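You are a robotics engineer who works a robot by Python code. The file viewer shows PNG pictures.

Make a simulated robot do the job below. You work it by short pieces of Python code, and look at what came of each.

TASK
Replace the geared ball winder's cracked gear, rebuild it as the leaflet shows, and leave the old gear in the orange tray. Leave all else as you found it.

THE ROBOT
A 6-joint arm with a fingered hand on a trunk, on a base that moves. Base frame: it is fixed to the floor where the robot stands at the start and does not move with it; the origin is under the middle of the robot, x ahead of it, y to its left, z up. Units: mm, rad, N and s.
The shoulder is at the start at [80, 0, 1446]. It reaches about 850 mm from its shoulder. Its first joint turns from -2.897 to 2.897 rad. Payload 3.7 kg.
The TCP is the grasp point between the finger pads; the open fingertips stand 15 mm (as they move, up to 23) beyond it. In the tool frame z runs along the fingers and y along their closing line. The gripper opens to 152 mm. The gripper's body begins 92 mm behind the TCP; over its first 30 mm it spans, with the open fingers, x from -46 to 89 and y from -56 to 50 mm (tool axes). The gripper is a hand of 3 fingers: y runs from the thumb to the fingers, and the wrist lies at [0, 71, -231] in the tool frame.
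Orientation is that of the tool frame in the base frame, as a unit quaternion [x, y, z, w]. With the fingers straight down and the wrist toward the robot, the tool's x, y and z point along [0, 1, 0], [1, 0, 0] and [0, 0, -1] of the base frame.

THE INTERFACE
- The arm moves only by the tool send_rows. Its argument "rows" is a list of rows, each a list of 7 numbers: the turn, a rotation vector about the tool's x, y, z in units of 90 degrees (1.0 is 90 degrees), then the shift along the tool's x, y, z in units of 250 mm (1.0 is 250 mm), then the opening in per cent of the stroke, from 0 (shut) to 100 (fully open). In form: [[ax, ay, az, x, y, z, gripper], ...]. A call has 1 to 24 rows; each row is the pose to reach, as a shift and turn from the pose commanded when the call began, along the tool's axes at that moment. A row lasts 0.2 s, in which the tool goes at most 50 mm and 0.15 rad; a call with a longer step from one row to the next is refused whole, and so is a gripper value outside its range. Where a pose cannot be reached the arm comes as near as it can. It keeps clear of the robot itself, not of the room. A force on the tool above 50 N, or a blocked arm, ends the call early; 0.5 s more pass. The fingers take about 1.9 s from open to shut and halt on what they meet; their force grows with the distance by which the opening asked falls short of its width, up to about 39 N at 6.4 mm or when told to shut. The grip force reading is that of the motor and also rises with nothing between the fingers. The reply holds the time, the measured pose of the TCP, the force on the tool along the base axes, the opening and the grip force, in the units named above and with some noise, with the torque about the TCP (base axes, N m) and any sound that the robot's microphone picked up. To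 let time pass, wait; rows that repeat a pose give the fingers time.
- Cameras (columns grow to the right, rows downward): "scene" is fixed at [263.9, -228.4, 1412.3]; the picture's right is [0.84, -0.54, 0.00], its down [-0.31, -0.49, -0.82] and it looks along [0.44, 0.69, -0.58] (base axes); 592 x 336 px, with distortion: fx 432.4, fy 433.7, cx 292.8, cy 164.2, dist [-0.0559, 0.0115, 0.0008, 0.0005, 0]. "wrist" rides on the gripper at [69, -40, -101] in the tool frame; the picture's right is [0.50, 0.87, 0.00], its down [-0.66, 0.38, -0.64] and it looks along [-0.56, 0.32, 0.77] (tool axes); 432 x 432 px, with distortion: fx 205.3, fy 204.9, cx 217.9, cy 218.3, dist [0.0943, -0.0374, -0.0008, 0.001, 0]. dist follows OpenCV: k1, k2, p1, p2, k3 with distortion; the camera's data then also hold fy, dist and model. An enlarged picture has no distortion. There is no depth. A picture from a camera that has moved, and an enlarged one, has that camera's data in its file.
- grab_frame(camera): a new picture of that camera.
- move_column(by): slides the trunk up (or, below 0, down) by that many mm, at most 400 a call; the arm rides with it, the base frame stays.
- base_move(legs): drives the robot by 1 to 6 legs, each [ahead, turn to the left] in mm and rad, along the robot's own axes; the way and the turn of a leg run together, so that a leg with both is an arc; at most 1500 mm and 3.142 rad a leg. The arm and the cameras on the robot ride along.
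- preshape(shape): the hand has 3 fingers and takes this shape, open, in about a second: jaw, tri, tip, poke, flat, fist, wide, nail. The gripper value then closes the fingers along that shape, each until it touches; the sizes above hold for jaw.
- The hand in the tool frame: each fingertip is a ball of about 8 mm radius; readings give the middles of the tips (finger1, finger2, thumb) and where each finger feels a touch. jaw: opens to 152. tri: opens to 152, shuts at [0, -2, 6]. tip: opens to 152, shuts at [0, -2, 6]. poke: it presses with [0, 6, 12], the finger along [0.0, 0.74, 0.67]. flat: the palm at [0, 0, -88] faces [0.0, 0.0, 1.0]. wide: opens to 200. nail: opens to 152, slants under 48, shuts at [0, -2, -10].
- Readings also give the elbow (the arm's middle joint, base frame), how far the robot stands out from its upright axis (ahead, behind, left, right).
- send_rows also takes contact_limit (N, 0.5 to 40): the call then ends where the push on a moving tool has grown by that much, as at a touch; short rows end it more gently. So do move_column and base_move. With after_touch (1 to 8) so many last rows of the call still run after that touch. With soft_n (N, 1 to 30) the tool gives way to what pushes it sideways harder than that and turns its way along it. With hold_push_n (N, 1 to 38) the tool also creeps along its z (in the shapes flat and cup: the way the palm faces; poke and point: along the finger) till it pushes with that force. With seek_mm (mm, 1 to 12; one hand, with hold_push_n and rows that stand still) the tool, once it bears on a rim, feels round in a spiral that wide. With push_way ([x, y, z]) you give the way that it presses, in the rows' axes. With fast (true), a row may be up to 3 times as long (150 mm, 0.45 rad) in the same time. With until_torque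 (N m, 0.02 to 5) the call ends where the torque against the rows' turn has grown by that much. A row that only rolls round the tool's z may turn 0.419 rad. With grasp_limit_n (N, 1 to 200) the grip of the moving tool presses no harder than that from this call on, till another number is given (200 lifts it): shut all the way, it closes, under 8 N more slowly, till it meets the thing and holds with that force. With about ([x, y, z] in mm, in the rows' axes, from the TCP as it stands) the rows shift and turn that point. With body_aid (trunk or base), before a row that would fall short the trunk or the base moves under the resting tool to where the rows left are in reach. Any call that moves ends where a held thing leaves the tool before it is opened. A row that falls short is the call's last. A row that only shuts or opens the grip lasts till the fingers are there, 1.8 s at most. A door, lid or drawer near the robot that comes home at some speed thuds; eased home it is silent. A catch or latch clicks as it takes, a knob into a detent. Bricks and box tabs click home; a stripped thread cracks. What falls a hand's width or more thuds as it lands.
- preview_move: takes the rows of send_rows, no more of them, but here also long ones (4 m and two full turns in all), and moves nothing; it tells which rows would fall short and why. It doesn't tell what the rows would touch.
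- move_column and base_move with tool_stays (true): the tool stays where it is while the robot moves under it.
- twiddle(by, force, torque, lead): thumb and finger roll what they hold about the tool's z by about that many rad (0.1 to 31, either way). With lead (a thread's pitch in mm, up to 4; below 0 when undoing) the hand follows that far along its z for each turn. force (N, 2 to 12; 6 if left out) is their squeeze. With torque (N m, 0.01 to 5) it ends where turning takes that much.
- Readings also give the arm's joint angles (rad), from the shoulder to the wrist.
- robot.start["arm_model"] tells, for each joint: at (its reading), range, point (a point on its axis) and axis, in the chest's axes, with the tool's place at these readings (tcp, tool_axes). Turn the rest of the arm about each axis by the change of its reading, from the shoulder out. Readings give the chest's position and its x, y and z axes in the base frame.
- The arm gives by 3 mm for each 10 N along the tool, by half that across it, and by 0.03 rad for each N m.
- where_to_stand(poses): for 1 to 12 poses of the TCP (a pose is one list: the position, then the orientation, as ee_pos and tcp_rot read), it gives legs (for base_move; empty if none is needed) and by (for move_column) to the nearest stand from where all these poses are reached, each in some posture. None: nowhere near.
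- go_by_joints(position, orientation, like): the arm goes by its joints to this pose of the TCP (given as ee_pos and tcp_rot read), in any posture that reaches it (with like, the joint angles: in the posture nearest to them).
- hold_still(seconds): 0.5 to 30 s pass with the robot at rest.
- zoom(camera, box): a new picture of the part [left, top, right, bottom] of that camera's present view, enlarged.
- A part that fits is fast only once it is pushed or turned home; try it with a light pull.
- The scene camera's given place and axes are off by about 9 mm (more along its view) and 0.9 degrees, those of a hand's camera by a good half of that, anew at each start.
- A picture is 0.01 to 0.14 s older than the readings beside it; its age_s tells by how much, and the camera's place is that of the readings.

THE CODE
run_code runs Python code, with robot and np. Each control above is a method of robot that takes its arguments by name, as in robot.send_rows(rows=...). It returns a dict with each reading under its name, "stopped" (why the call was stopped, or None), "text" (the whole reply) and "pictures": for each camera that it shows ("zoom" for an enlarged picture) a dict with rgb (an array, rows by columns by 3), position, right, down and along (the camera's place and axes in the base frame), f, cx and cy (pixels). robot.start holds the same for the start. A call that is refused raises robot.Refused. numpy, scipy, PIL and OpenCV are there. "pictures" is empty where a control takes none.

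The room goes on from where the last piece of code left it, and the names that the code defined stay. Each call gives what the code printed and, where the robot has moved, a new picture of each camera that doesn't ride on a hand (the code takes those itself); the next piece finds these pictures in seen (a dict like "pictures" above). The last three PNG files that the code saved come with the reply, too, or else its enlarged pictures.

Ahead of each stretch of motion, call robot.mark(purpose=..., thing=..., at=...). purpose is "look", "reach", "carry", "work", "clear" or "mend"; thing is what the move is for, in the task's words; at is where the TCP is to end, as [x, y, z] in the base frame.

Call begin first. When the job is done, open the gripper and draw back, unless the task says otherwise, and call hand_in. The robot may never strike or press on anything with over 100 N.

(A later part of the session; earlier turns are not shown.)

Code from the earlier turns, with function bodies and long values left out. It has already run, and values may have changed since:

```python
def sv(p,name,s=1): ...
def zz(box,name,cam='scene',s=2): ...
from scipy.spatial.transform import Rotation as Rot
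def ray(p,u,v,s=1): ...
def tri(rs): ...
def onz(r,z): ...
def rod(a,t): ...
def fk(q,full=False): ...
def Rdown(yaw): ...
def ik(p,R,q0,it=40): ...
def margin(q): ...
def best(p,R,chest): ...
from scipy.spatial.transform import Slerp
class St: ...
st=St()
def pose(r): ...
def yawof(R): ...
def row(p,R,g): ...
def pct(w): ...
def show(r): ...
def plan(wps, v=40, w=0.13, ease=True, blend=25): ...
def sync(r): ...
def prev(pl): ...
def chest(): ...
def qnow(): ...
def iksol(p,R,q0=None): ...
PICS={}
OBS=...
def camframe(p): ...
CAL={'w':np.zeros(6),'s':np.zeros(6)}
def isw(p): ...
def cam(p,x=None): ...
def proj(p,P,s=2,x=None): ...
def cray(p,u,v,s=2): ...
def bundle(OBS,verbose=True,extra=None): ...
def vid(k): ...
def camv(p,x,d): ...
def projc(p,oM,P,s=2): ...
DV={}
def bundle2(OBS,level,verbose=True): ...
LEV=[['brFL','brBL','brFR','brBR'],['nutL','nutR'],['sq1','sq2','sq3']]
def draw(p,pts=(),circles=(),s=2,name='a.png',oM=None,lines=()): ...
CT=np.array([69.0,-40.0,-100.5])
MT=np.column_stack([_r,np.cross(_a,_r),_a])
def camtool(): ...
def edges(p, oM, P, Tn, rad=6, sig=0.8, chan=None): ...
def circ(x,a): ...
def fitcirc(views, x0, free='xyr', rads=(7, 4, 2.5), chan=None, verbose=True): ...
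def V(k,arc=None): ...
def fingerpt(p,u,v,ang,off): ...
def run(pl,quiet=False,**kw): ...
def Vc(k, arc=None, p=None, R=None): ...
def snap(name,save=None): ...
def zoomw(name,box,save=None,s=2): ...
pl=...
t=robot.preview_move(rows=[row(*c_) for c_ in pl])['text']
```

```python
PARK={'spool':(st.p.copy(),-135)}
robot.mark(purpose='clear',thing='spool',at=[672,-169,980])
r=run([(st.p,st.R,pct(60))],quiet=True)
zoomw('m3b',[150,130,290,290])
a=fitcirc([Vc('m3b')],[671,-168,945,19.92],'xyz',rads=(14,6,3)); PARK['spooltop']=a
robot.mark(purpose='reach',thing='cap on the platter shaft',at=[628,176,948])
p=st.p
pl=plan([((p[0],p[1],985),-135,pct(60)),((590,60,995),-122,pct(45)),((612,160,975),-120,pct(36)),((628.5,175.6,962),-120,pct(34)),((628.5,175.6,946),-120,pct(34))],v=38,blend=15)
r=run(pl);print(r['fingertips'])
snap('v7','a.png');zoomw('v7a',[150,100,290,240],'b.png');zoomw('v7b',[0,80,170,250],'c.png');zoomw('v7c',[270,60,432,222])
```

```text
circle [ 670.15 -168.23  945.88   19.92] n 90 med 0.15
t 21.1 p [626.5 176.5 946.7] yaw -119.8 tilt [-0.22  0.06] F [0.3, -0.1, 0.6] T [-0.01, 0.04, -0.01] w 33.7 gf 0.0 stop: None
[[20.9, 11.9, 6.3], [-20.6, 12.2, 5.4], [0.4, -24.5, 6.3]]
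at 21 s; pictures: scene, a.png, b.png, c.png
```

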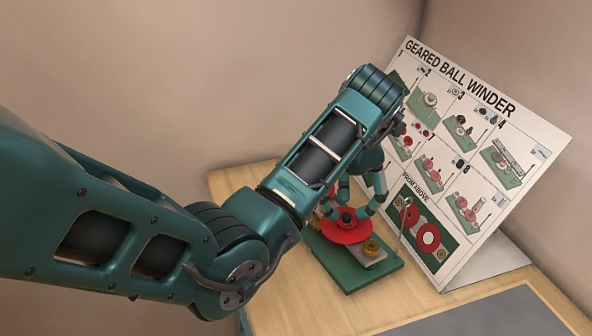

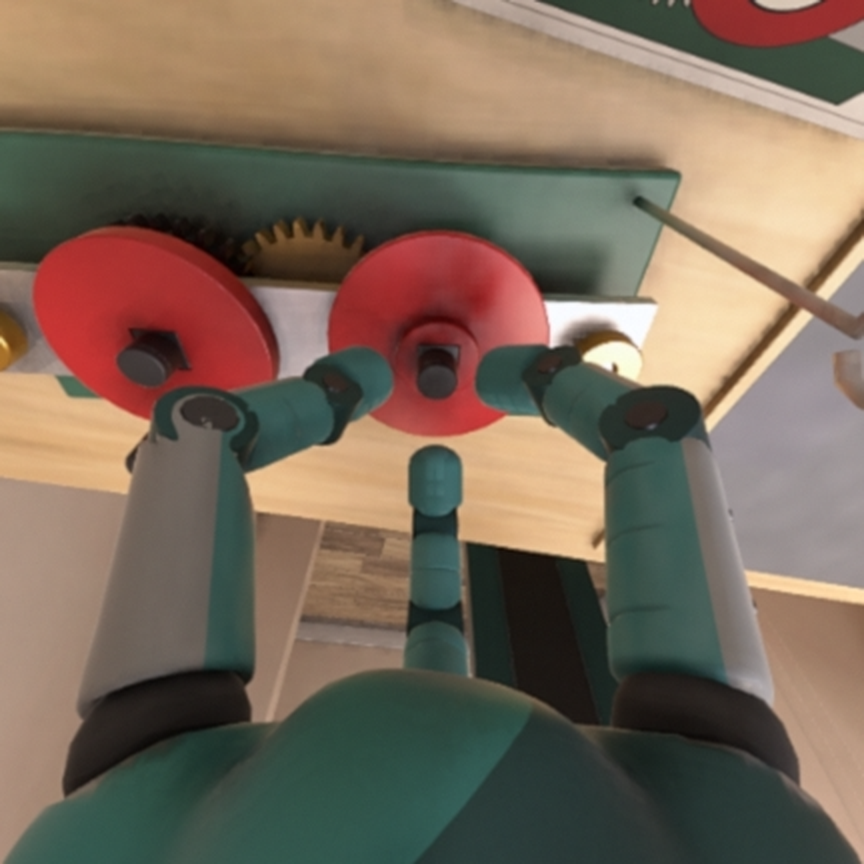

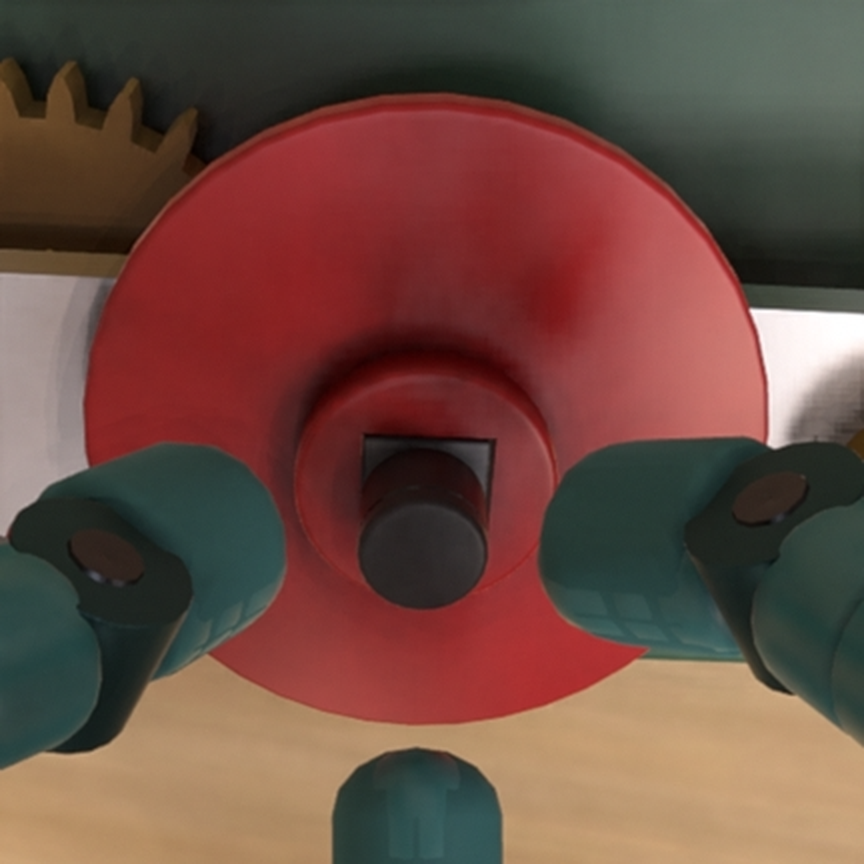

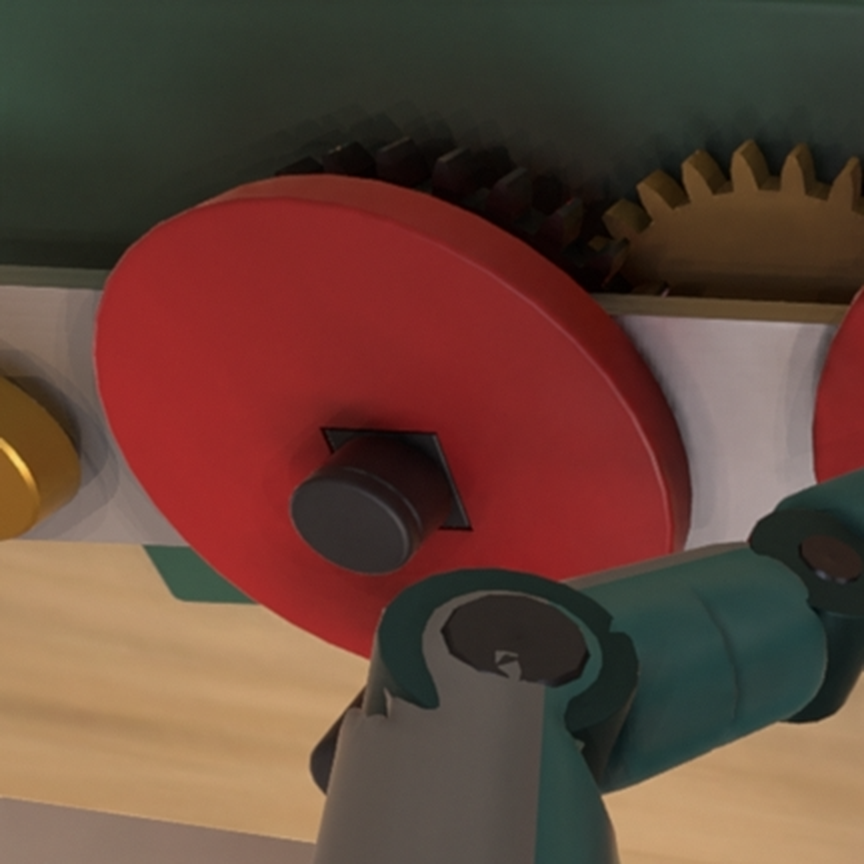

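```python
sv(PICS['v7c'],'a.png',2);sv(PICS['v4a'],'b.png',2);sv(PICS['v4c'],'c.png',2)
st.p=st.p-[2.1,0.7,0]
for k in('v7','v7a','v7b','v7c'): PICS[k]['cmd']=(st.p.copy(),st.R.copy())
print(PICS['v7']['position'],PICS['v7']['tcp'][0]+PICS['v7']['tcp'][1]@CT)
```

```text
[ 705.5  177.3 1046.6] [ 706.64  176.82 1046.89]
at 21 s; pictures: a.png, b.png, c.png
```

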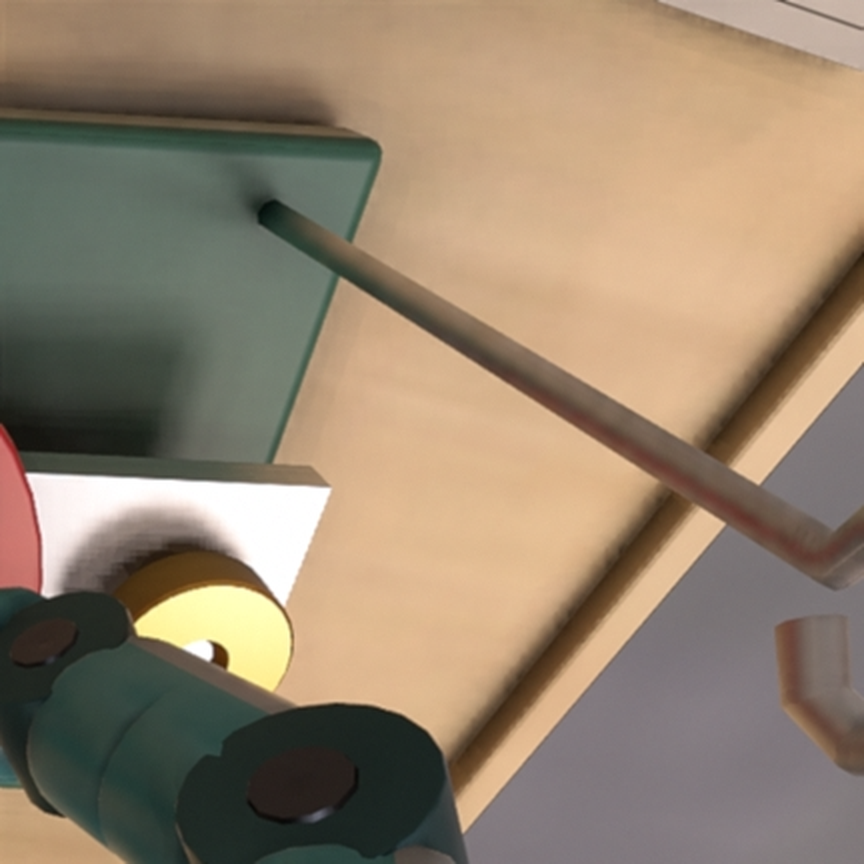

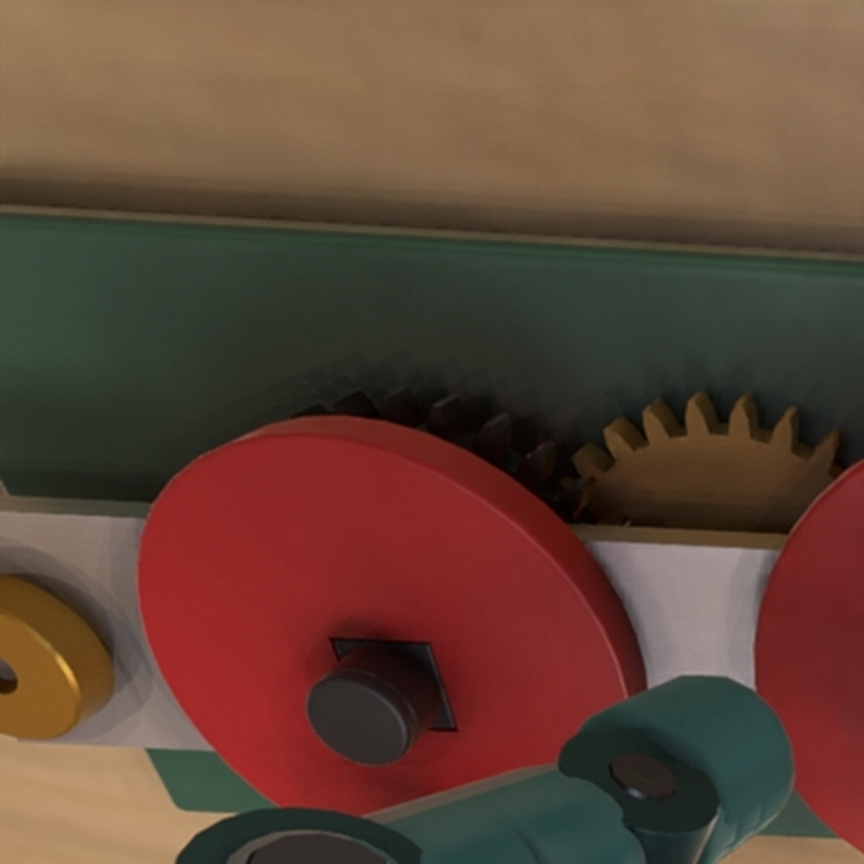

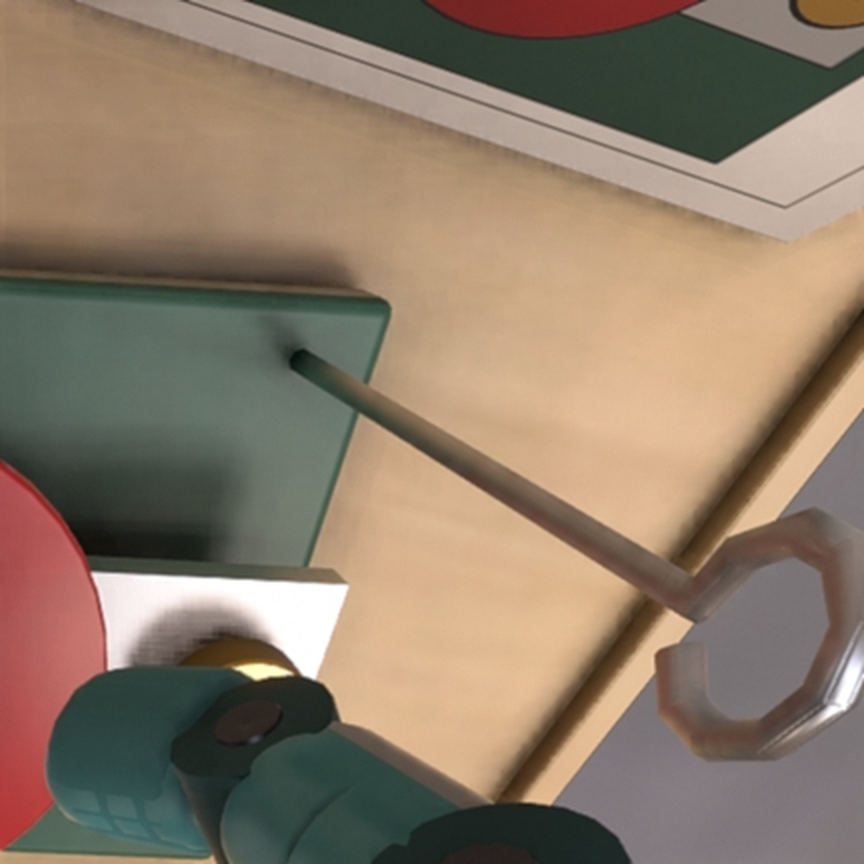

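```python
OBS.pop('cap',None);OBS.pop('spool',None)
OBS['sq1']+= [('v4a',430,642),('v7b',436,433),('S4',675,340)]
OBS['sq2']=[o for o in OBS['sq2'] if o[0]!='W1']+[('v4a',457,730),('v7b',471,530),('S4',584,373)]
OBS['sq3']+= [('v4a',330,637),('v7b',320,428)]
OBS['brBR']+=[('v4c',347,585),('v4b',793,329),('v7c',331,487)]
OBS['guidefoot']+=[('v4c',298,360),('v7c',268,213),('v3c',212,274)]
OBS['lf1']=[('v3c',518,170),('v4c',787,207),('S2',1086,639)]
OBS['lf2']=[('v3c',469,138),('v4c',716,161),('S2',1055,571)]
OBS['ps1']=[('v7a',496,438),('S3',634,331)]
OBS['nutL']+=[('S4',379,92)];OBS['nutR']+=[('S3',848,619)];OBS['brFL']+=[('S4',211,150)]
def toolprior(p):
    # tool pose from both readings (hand and camera)
    t,R=p['tcp']; M=camframe(p);U,_,Vt=np.linalg.svd(M);R2=U@Vt@MT.T
    R=Rot.from_matrix([R,R2]).mean().as_matrix()
    return (t+np.array(p['position'])-R@CT)/2,R
def camv(p,x,d):
    t,R=toolprior(p); t=t+d[:3];R=Rot.from_rotvec(d[3:]/1000).as_matrix()@R
    return t+R@(CT+MT@x[:3]),R@MT@Rot.from_rotvec(x[3:]/1000).as_matrix()
print([ (Rot.from_matrix((PICS[k]['tcp'][1].T@camframe(PICS[k])).T@MT).as_rotvec()*1000).round(1) for k in('W1','v1','v2','v3','v4','v7','m1','m2')])
print(np.mean([PICS[k]['tcp'][1].T@(PICS[k]['position']-PICS[k]['tcp'][0]) for k in('W1','v1','v2','v3','v4','v5','v6','v7','m1','m2')],0))
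PT=bundle2(OBS,LEV)
```

```text
[array([ 3.5,  1.4, -2.2]), array([ 2.9, -1.4,  0.6]), array([ 0. , -2.2,  0.1]), array([ 0.2, -1.8, -0.4]), array([-0.1, -0.6, -0.4]), array([ 0.1, -0.1, -1.3]), array([ 0.7, -0.5,  0.2]), array([ 3.2, -1.5,  0.6])]
[ 68.83 -40.22 -99.7 ]
w [ 0.6  -2.84 -3.81  5.46 -2.56  2.5 ] [1.66 3.3  3.76 3.24 3.87 3.97] s [ -1.4    1.07   3.22 -12.84  -3.2   -2.5 ] [3.51 4.71 3.67 4.84 4.72 4.92]
v0 [-0.13  0.09 -0.04  0.02  0.05  0.65]
v1 [-0.26 -0.28  0.05 -0.76  0.21 -0.31]
v2 [ 0.82  0.06 -0.37 -0.07 -0.25 -0.42]
v3 [-0.22 -0.37 -0.02 -0.66  0.11 -0.07]
v4 [-0.11  0.9   0.19  1.59  0.01  0.12]
v7 [ 0.1  -0.21  0.23  0.18 -0.26 -0.25]
nutL [635.74 348.55 904.44] [1.39 1.31 4.84] [('W1', -0.4, 1.3), ('v1a', -0.6, 0.2), ('v2a', -0.5, 0.1), ('v3a', -0.2, 0.3), ('S1', -0.0, 1.5), ('S4', 0.4, -0.0)]
nutR [624.28 108.88 904.48] [1.44 1.32 4.84] [('v1b', 0.1, -0.7), ('v2b', 0.2, -0.4), ('v3b', 0.0, 0.3), ('S2', 0.3, 0.1), ('S3', -1.0, 0.3)]
brFL [614.62 366.52 890.01] [1.37 1.27 4.88] [('W1', -0.8, -0.8), ('v1a', 2.1, -0.2), ('v2a', 0.7, -0.3), ('v3a', -0.7, -0.7), ('S1', -1.6, -0.2), ('S4', 0.0, -0.8)]
brBL [658.36 364.6  890.01] [1.48 1.43 4.88] [('W1', 0.5, -0.1), ('v1a', -0.3, -0.0), ('v2a', -0.2, 0.5), ('v3a', 1.2, -0.3)]
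brFR [601.43  92.79 889.99] [1.42 1.28 4.87] [('v1b', -0.3, 0.2), ('v2b', -0.3, 0.1), ('v3b', 0.6, 0.0), ('S2', 0.4, -0.4)]
brBR [645.16  90.91 890.  ] [1.53 1.43 4.88] [('v1b', 0.4, 0.5), ('v2b', 0.3, -0.2), ('v3b', 0.2, 0.1), ('S2', 1.2, -0.5), ('v4c', 0.0, -0.5), ('v4b', -0.1, 0.5), ('v7c', -0.9, -0.0)]
sq1 [640.25 272.38 903.26] [1.31 1.26 4.84] [('v1a', -0.1, 0.6), ('v2a', 0.3, -0.1), ('v3a', -0.4, 0.3), ('S1', 0.4, 1.6), ('v4a', -0.0, -0.0), ('v7b', -0.3, 0.0), ('S4', 0.6, -0.3)]
sq2 [623.98 273.28 903.28] [1.27 1.19 4.84] [('v1a', -0.3, -1.3), ('v2a', -0.4, 0.4), ('v3a', 0.5, 0.3), ('S1', -0.5, 0.5), ('v4a', 0.1, -0.0), ('v7b', 0.0, 0.1), ('S4', 0.1, 0.0)]
sq3 [641.03 288.87 903.27] [1.33 1.27 4.84] [('v1a', 0.3, 0.2), ('v2a', 0.1, -0.9), ('v3a', -0.0, 0.0), ('W1', 0.7, -0.1), ('v4a', -0.2, 0.3), ('v7b', 0.1, 0.1)]
guidefoot [673.67  96.35 856.87] [1.59 1.52 5.05] [('v2b', -0.2, 0.6), ('v3b', -0.4, -0.4), ('S2', -1.0, 0.1), ('v4c', 0.2, -0.4), ('v7c', 0.7, 0.1), ('v3c', -0.4, -0.0)]
lf1 [695.82  19.   853.41] [1.88 1.8  5.09] [('v3c', 0.3, 0.0), ('v4c', -0.7, 0.2), ('S2', 2.1, -0.3)]
lf2 [702.16  36.   856.29] [1.85 1.78 5.09] [('v3c', -0.5, -0.1), ('v4c', 0.5, -0.0), ('S2', -0.5, 0.2)]
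ps1 [636.04 166.98 903.11] [1.35 1.28 4.85] [('v7a', 0.3, -0.2), ('S3', -0.4, -0.2)]
at 21 s; pictures: none, as the robot has not moved
```

```python
def run(pl,quiet=False,**kw):
    r=None
    for i in range(0,len(pl),24):
        ch=pl[i:i+24]; p0,R0=st.p.copy(),st.R.copy()
        r=robot.send_rows(rows=[row(*c) for c in ch],**kw); st.last=r
        st.p,st.R,st.g=np.array(ch[-1][0],float),ch[-1][1],ch[-1][2]
        m=pose(r)[0]
        if 'soft_n' in kw or 'seek_mm' in kw: st.p=m.copy()
        elif 'hold_push_n' in kw: st.p[2]=m[2]
        if r['stopped']:
            P=[p0]+[np.array(c[0],float) for c in ch];RR=[R0]+[c[1] for c in ch];bd=1e9
            for j in range(len(ch)):
                d=P[j+1]-P[j];t=np.clip((m-P[j])@d/max(d@d,1e-9),0,1);q=P[j]+t*d
                if np.linalg.norm(q-m)<bd: bd=np.linalg.norm(q-m);st.p=q;st.R=Slerp([0,1],Rot.from_matrix([RR[j],RR[j+1]]))(t).as_matrix();st.g=ch[j][2]
            break
    if not quiet: show(r)
    return r
def here(k):
    o,M=camv(PICS[k],CAL['w'],DV.get(vid(k),np.zeros(6))); c,Mc=camtool(); R=M@Mc.T; return o-R@c,R
print(here('v7')[0],st.p)
robot.mark(purpose='reach',thing='cap on the platter shaft',at=[628,176,919])
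d=np.array([628.3,176.0])-here('v7')[0][:2]; xy=st.p[:2]+d
r=run([(np.r_[xy,z_],st.R,pct(g_)) for z_,g_ in[(940,30),(934,28),(929,28),(925,28),(922,28),(919,28)]],contact_limit=3)
zoomw('v8a',[170,160,270,260],'a.png');print(r['fingertips'])
zz([320,185,380,235],'b.png');
```

```text
[626.03 176.53 946.79] [626.4 174.9 946. ]
t 23.2 p [628.8 175.2 922.8] yaw -119.8 tilt [0.03 0.11] F [0.6, -0.5, 1.0] T [-0.04, 0.0, -0.01] w 27.8 gf 0.0 stop: stopped in row 6: the force on the tool changed by as much as was asked; the commanded pose now lies on the row's line, as far along as the tool got
[[20.9, 11.3, 6.7], [-20.3, 11.4, 5.7], [-0.8, -22.4, 6.0]]
at 23 s; pictures: scene, a.png, b.png
```

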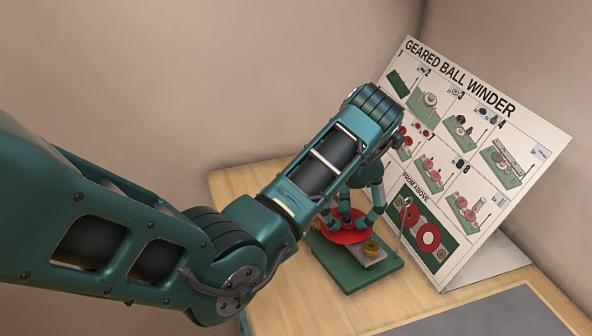

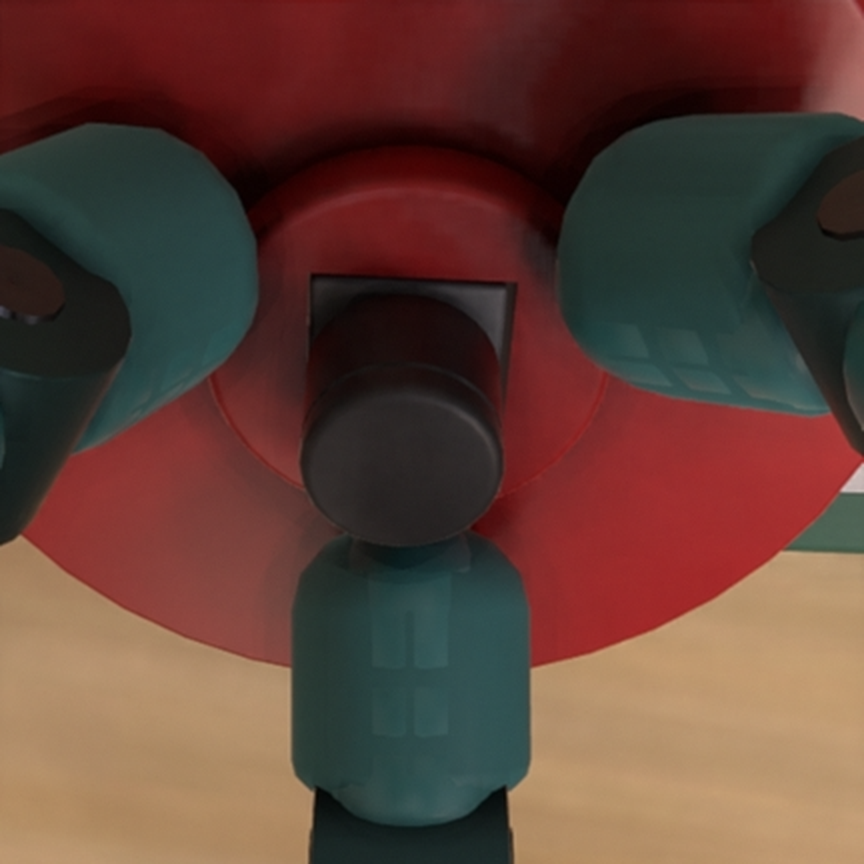

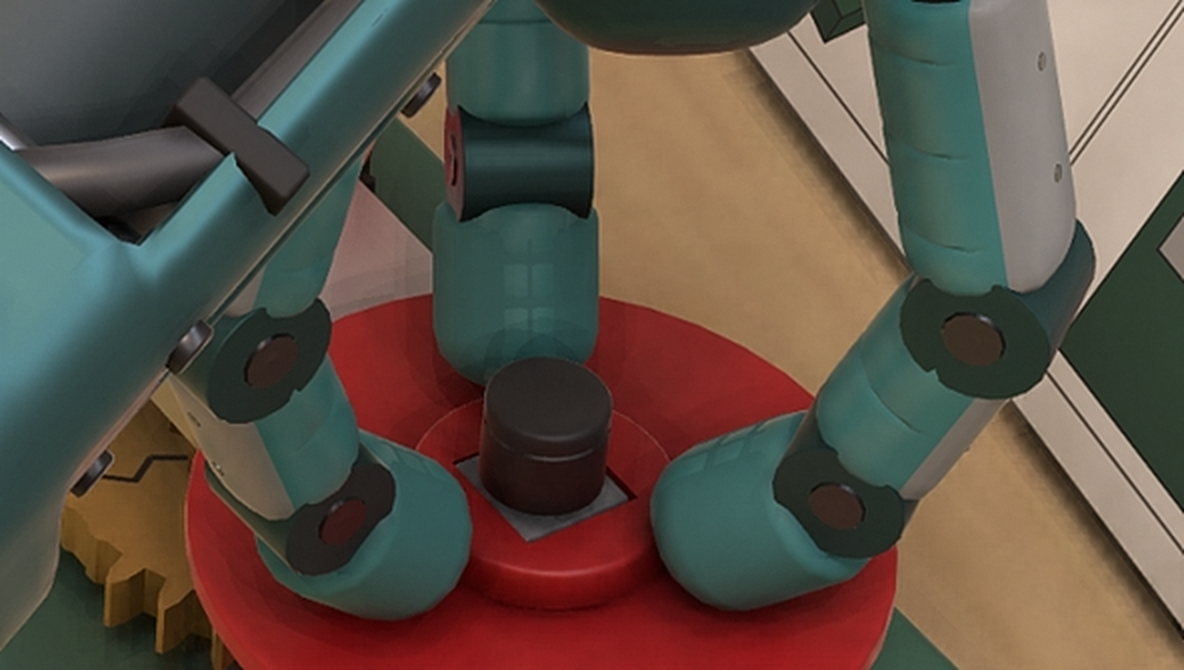

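```python
p=st.p.copy();p[2]=925.5
r=run([(p,st.R,pct(26)),(p,st.R,0),(p,st.R,0)],grasp_limit_n=20)
print(r['fingertips'],r.get('touch'),r.get('mean force'))
zoomw('v9a',[170,160,270,260],'a.png');snap('v9')
zz([320,185,380,235],'b.png');
```

```text
t 24.3 p [628.5 173.9 924.6] yaw -119.8 tilt [ 0. -0.] F [-0.7, -1.0, 0.3] T [-0.03, 0.03, 0.0] w 25.7 gf 10.4 stop: None
[[15.4, 9.2, 5.1], [-15.9, 8.5, 5.3], [-0.1, -17.6, 4.9]] [[13.9, 6.3, 13.7], [-14.7, 6.0, 14.2], [1.7, -18.5, 13.7]] [-0.28, -0.77, -0.06]
at 24 s; pictures: scene, a.png, b.png
```

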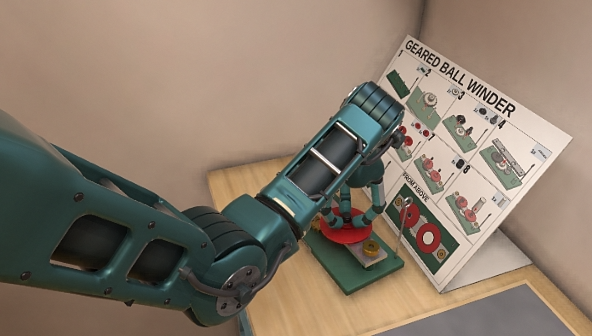

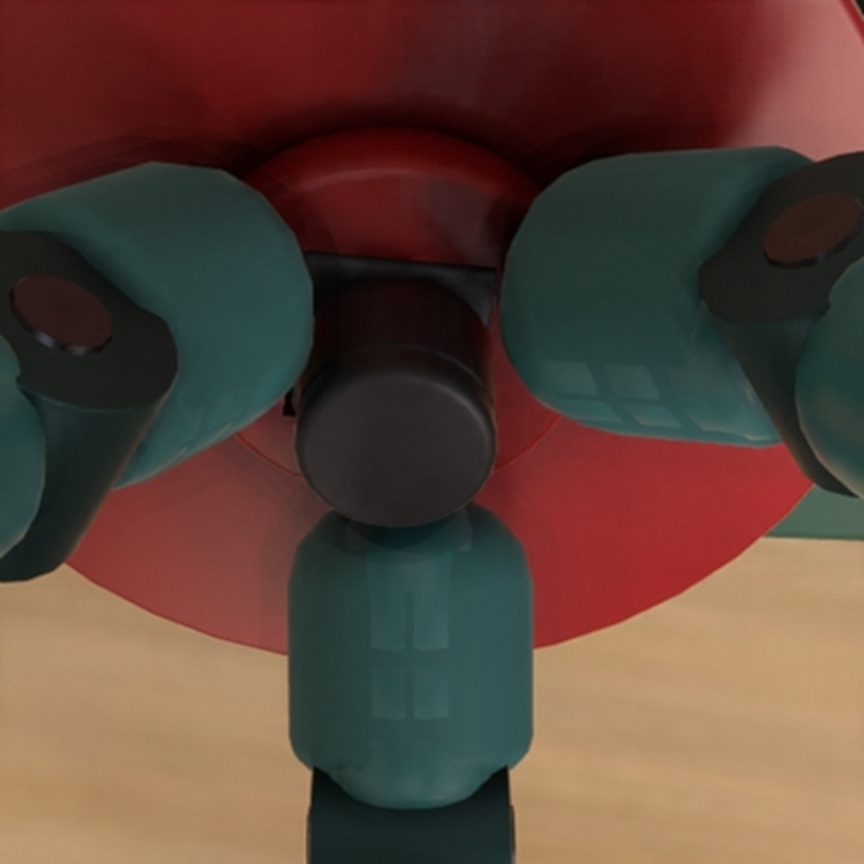

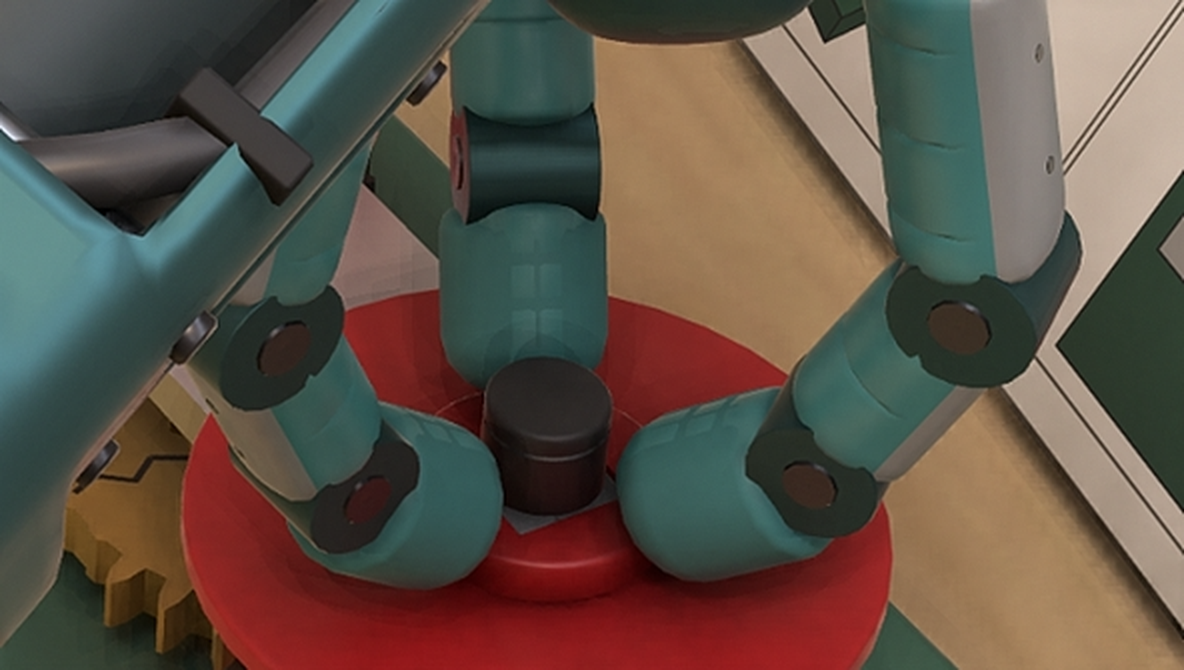

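```python
p=st.p+[0.4,1.8,2.0]
r=run([(p,st.R,pct(24)),(p,st.R,0),(p,st.R,0),(p,st.R,0)],grasp_limit_n=20)
print(r['fingertips'],r.get('touch'),r.get('mean force'))
zoomw('v10a',[170,160,270,260],'a.png');snap('v10');zoomw('v10b',[0,80,170,250]);zoomw('v10c',[270,60,432,222])
zz([320,185,380,235],'b.png');
```

```text
t 26.0 p [628.6 175.4 926. ] yaw -119.9 tilt [-0.34 -0.38] F [0.1, -1.7, 1.0] T [-0.15, 0.09, 0.01] w 23.7 gf 20.0 stop: stopped in row 4: the held thing left the tool; the commanded pose is now the measured one
[[16.0, 9.8, 4.6], [-14.6, 8.8, 5.6], [0.6, -13.0, 2.9]] [[15.5, 6.9, 13.9], [-15.0, 6.7, 13.8], [-0.2, -8.1, 3.7]] [-0.87, -3.46, -2.38]
at 27 s; pictures: scene, a.png, b.png
```

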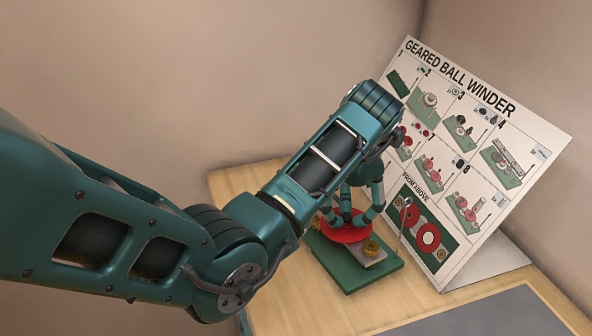

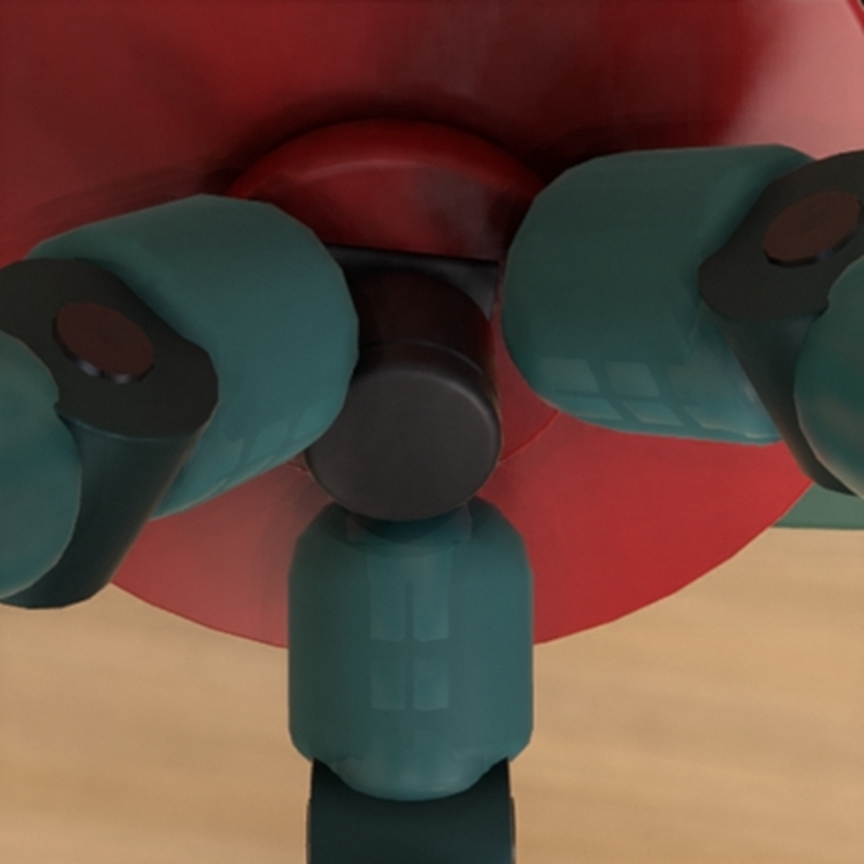

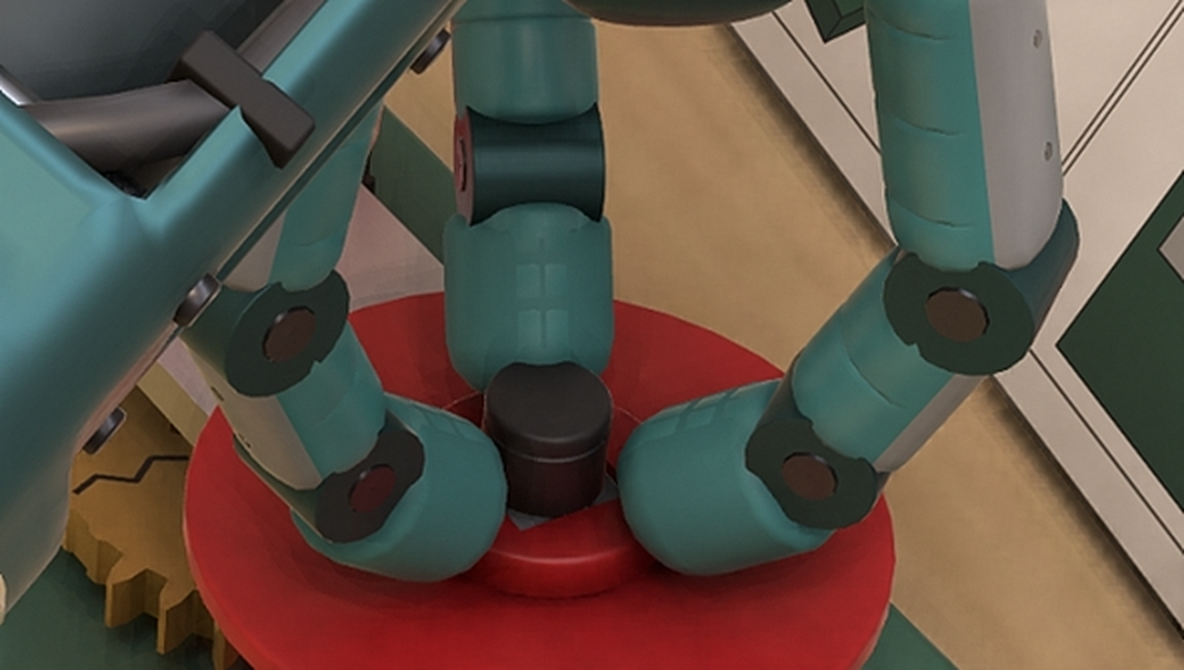

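```python
_run2=run
def run(pl,quiet=False,**kw):
    r=_run2(pl,quiet,**kw)
    if r['stopped'] and 'now the measured one' in r['stopped']: sync(r)
    return r
sync(st.last)
robot.mark(purpose='mend',thing='cap on the platter shaft',at=[628.8,176,926.6])
p=np.array([628.8,175.9,926.6]);R=Rdown(-120)
r=run([(p,R,pct(30)),(p,R,pct(30))])
print(r['fingertips'],r.get('touch'),r.get('mean force'))
zoomw('v11a',[170,160,270,260],'a.png');snap('v11')
zz([320,185,380,235],'b.png');
```

```text
t 28.1 p [628.7 175.8 926.3] yaw -119.8 tilt [0.06 0.22] F [0.3, 0.1, 0.2] T [0.0, 0.02, -0.02] w 29.9 gf 0.1 stop: None
[[20.2, 10.5, 6.5], [-20.5, 11.8, 5.3], [-0.5, -23.3, 6.3]] None None
at 28 s; pictures: scene, a.png, b.png
```

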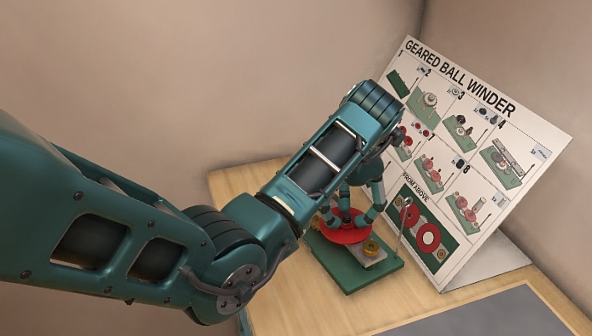

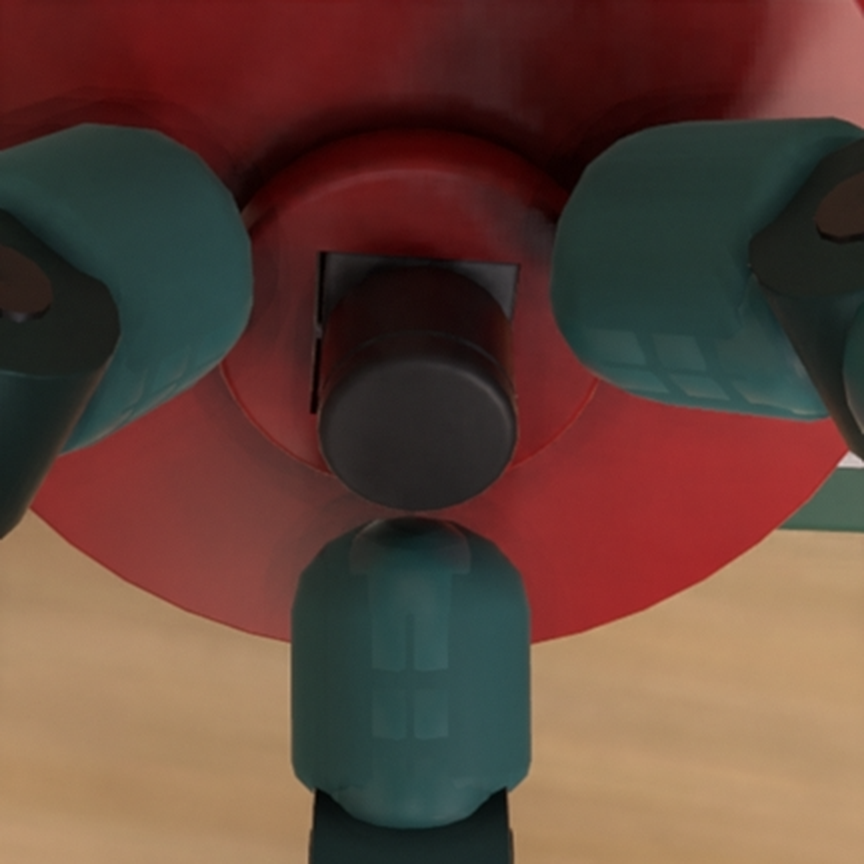

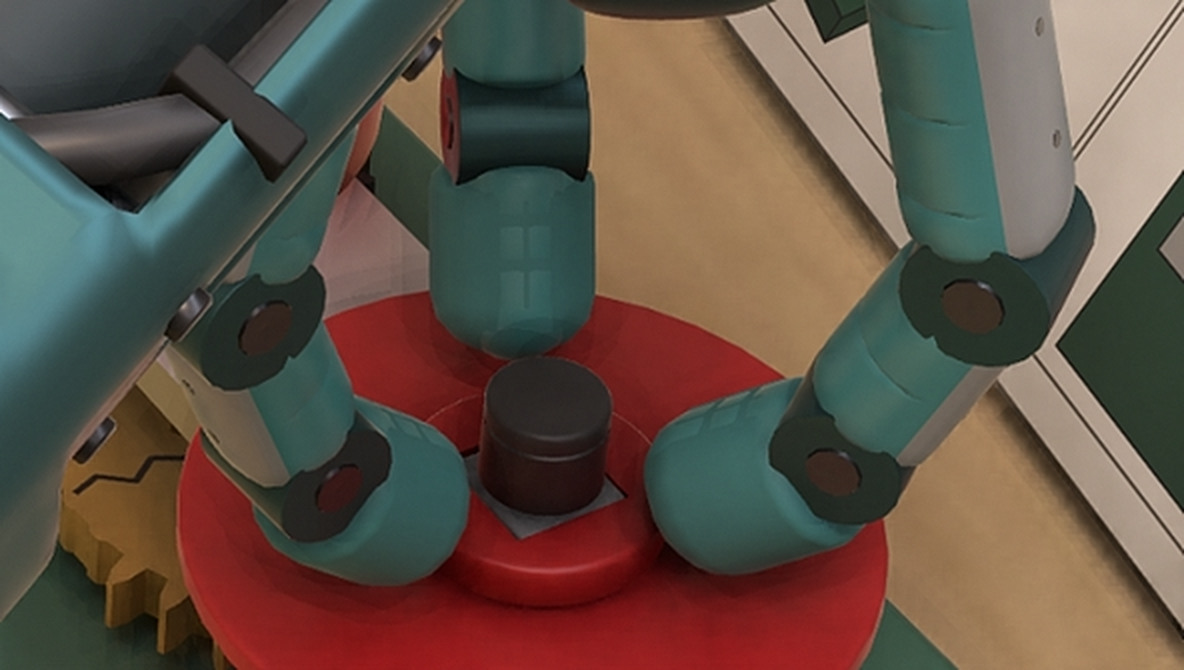

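```python
robot.mark(purpose='reach',thing='cap on the platter shaft',at=[628.8,176,926.6])
r=run([(p,R,0),(p,R,0)],grasp_limit_n=20)
print(r['fingertips'],r.get('touch'),r.get('mean force'))
zoomw('v12a',[170,160,270,260],'a.png');snap('v12');zoomw('v12b',[0,80,170,250]);zoomw('v12c',[270,60,432,222])
zz([320,185,380,235],'b.png');
```

```text
t 29.4 p [628.5 176.1 926. ] yaw -119.8 tilt [0.06 0.22] F [0.6, -0.3, 0.5] T [-0.01, 0.03, 0.01] w 13.5 gf 19.9 stop: None
[[16.2, 8.7, 7.2], [-14.7, 9.1, 7.7], [-0.2, -16.0, 6.2]] [[15.6, 9.9, 16.6], [-13.4, 6.9, 16.7], [1.0, -16.6, 16.3]] [-0.15, 0.33, 0.82]
at 29 s; pictures: scene, a.png, b.png
```

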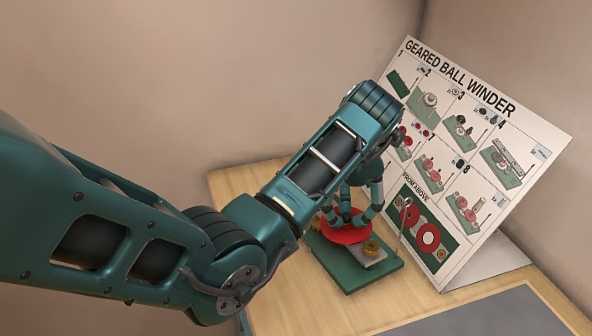

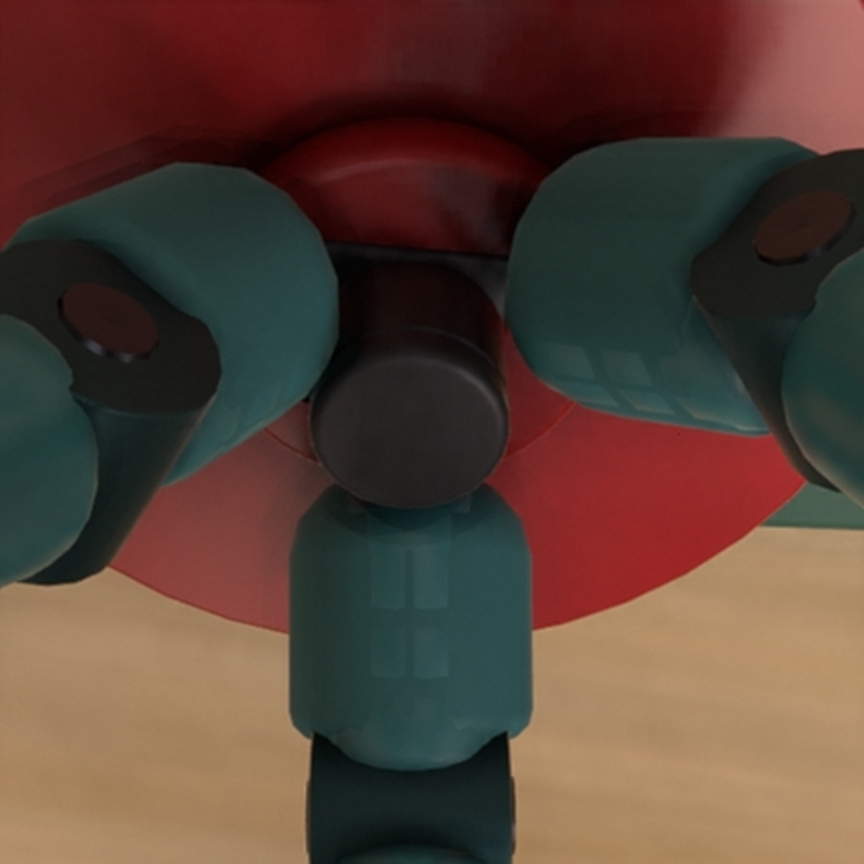

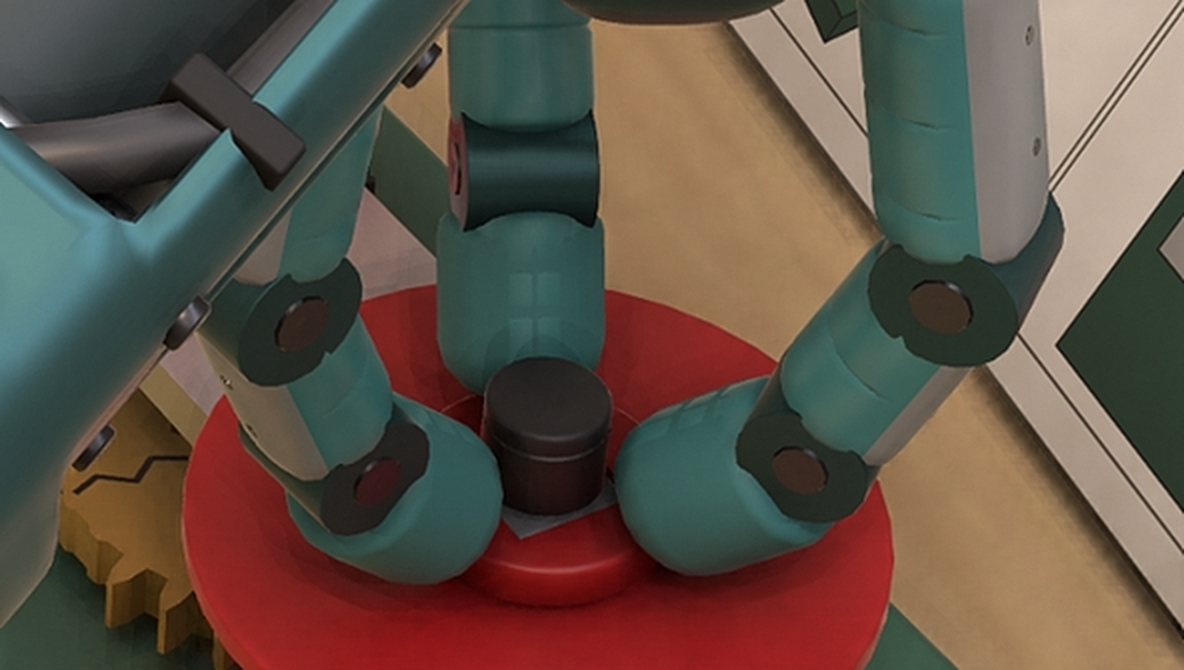

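```python
robot.mark(purpose='mend',thing='cap on the platter shaft',at=[628.8,176,927.5])
p=np.array([628.8,175.9,927.6])
r=run([(p,R,pct(21)),(p,R,pct(21))],quiet=True)
print(r['fingertips'],r.get('touch'),r['ee_pos'])
r=run([(p,R,0),(p,R,0)],grasp_limit_n=6)
print(r['fingertips'],r.get('touch'),r.get('mean force'))
zoomw('v13a',[170,160,270,260],'a.png');snap('v13')
zz([320,185,380,235],'b.png');
```

```text
[[16.3, 8.9, 6.0], [-17.1, 10.0, 6.1], [0.6, -19.1, 6.4]] None [629.2, 174.6, 927.5]
t 31.8 p [629.1 174.9 927. ] yaw -119.8 tilt [-0.08  0.14] F [0.3, 0.9, 0.5] T [0.05, 0.0, -0.01] w 11.2 gf 6.2 stop: None
[[13.6, 6.8, 5.9], [-12.1, 6.2, 6.7], [0.1, -12.9, 6.2]] [[8.1, 3.8, 5.3], [-7.3, 4.1, 6.7], [0.0, -9.3, 6.0]] [-0.06, 0.49, 0.1]
at 32 s; pictures: scene, a.png, b.png
```

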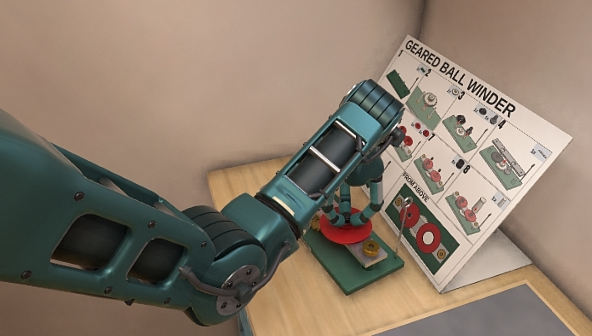

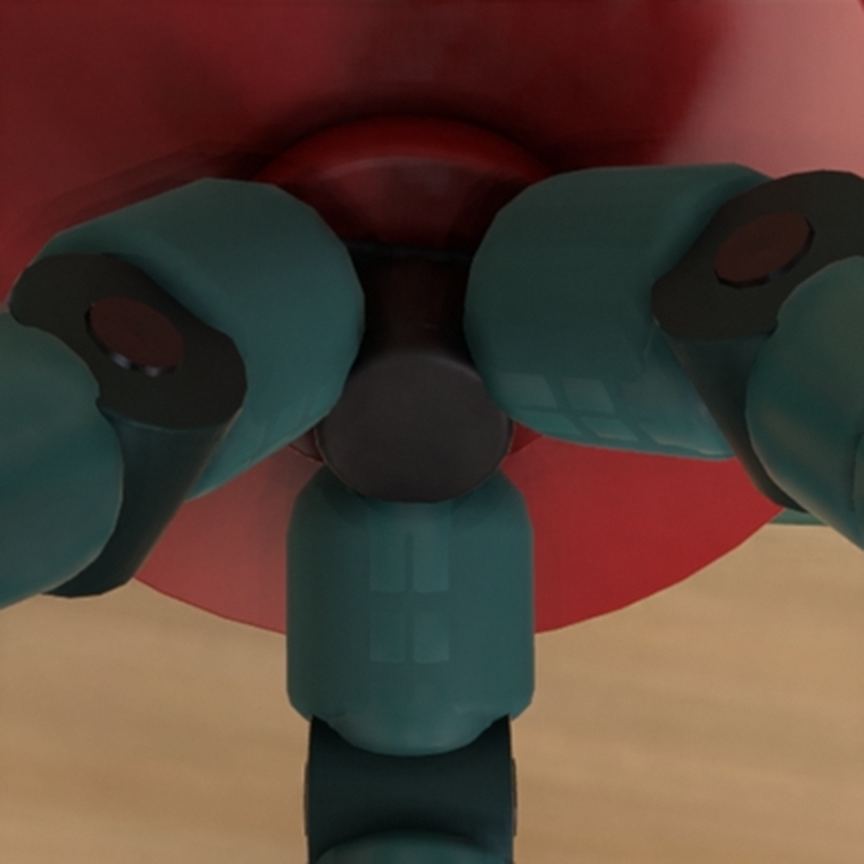

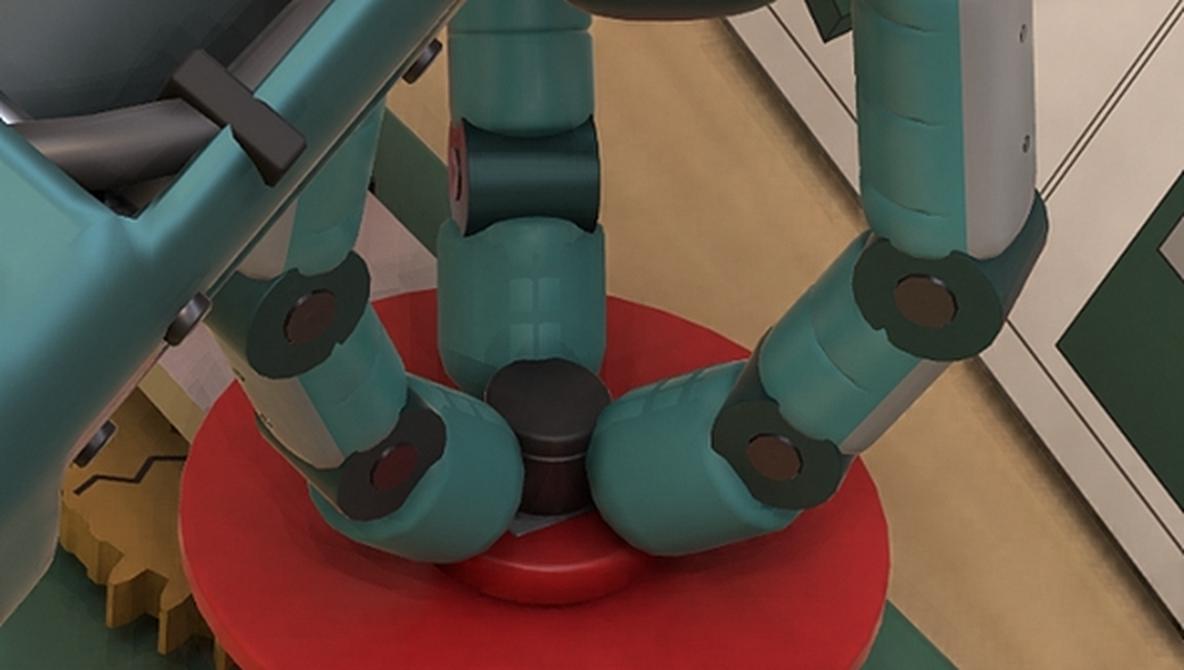

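```python
robot.mark(purpose='work',thing='cap on the platter shaft',at=[628.8,176,948])
r=run([(p,R,0),(p,R,0)],grasp_limit_n=18,quiet=True)
print(r['fingertips'],r.get('touch'),r.get('mean force'),r['gripper_force'])
zoomw('v14a',[170,160,270,260])
r=run([(p+[0,0,dz],R,0) for dz in (1.5,3,5,8,12,16,20)],contact_limit=20)
print(r['fingertips'],r.get('touch'))
zoomw('v15a',[170,140,270,260],'a.png');snap('v15')
zz([320,175,380,235],'b.png');
```

```text
[[11.4, 7.4, 5.0], [-11.5, 5.6, 4.5], [0.1, -12.9, 6.2]] [[7.2, 4.9, 4.6], [-7.0, 4.2, 5.7], [0.0, -7.7, 5.2]] [-0.86, 1.11, 0.07] 18.5
t 35.3 p [628.2 175.6 947.3] yaw -119.8 tilt [-0.05  0.25] F [1.0, 0.4, 0.0] T [0.01, 0.02, -0.04] w 11.2 gf 17.7 stop: None
[[11.4, 7.4, 5.0], [-11.5, 5.6, 4.5], [0.2, -11.7, 5.7]] [[8.0, 3.9, 5.0], [-6.1, 4.2, 4.7], [-0.7, -7.5, 4.7]]
at 35 s; pictures: scene, a.png, b.png
```

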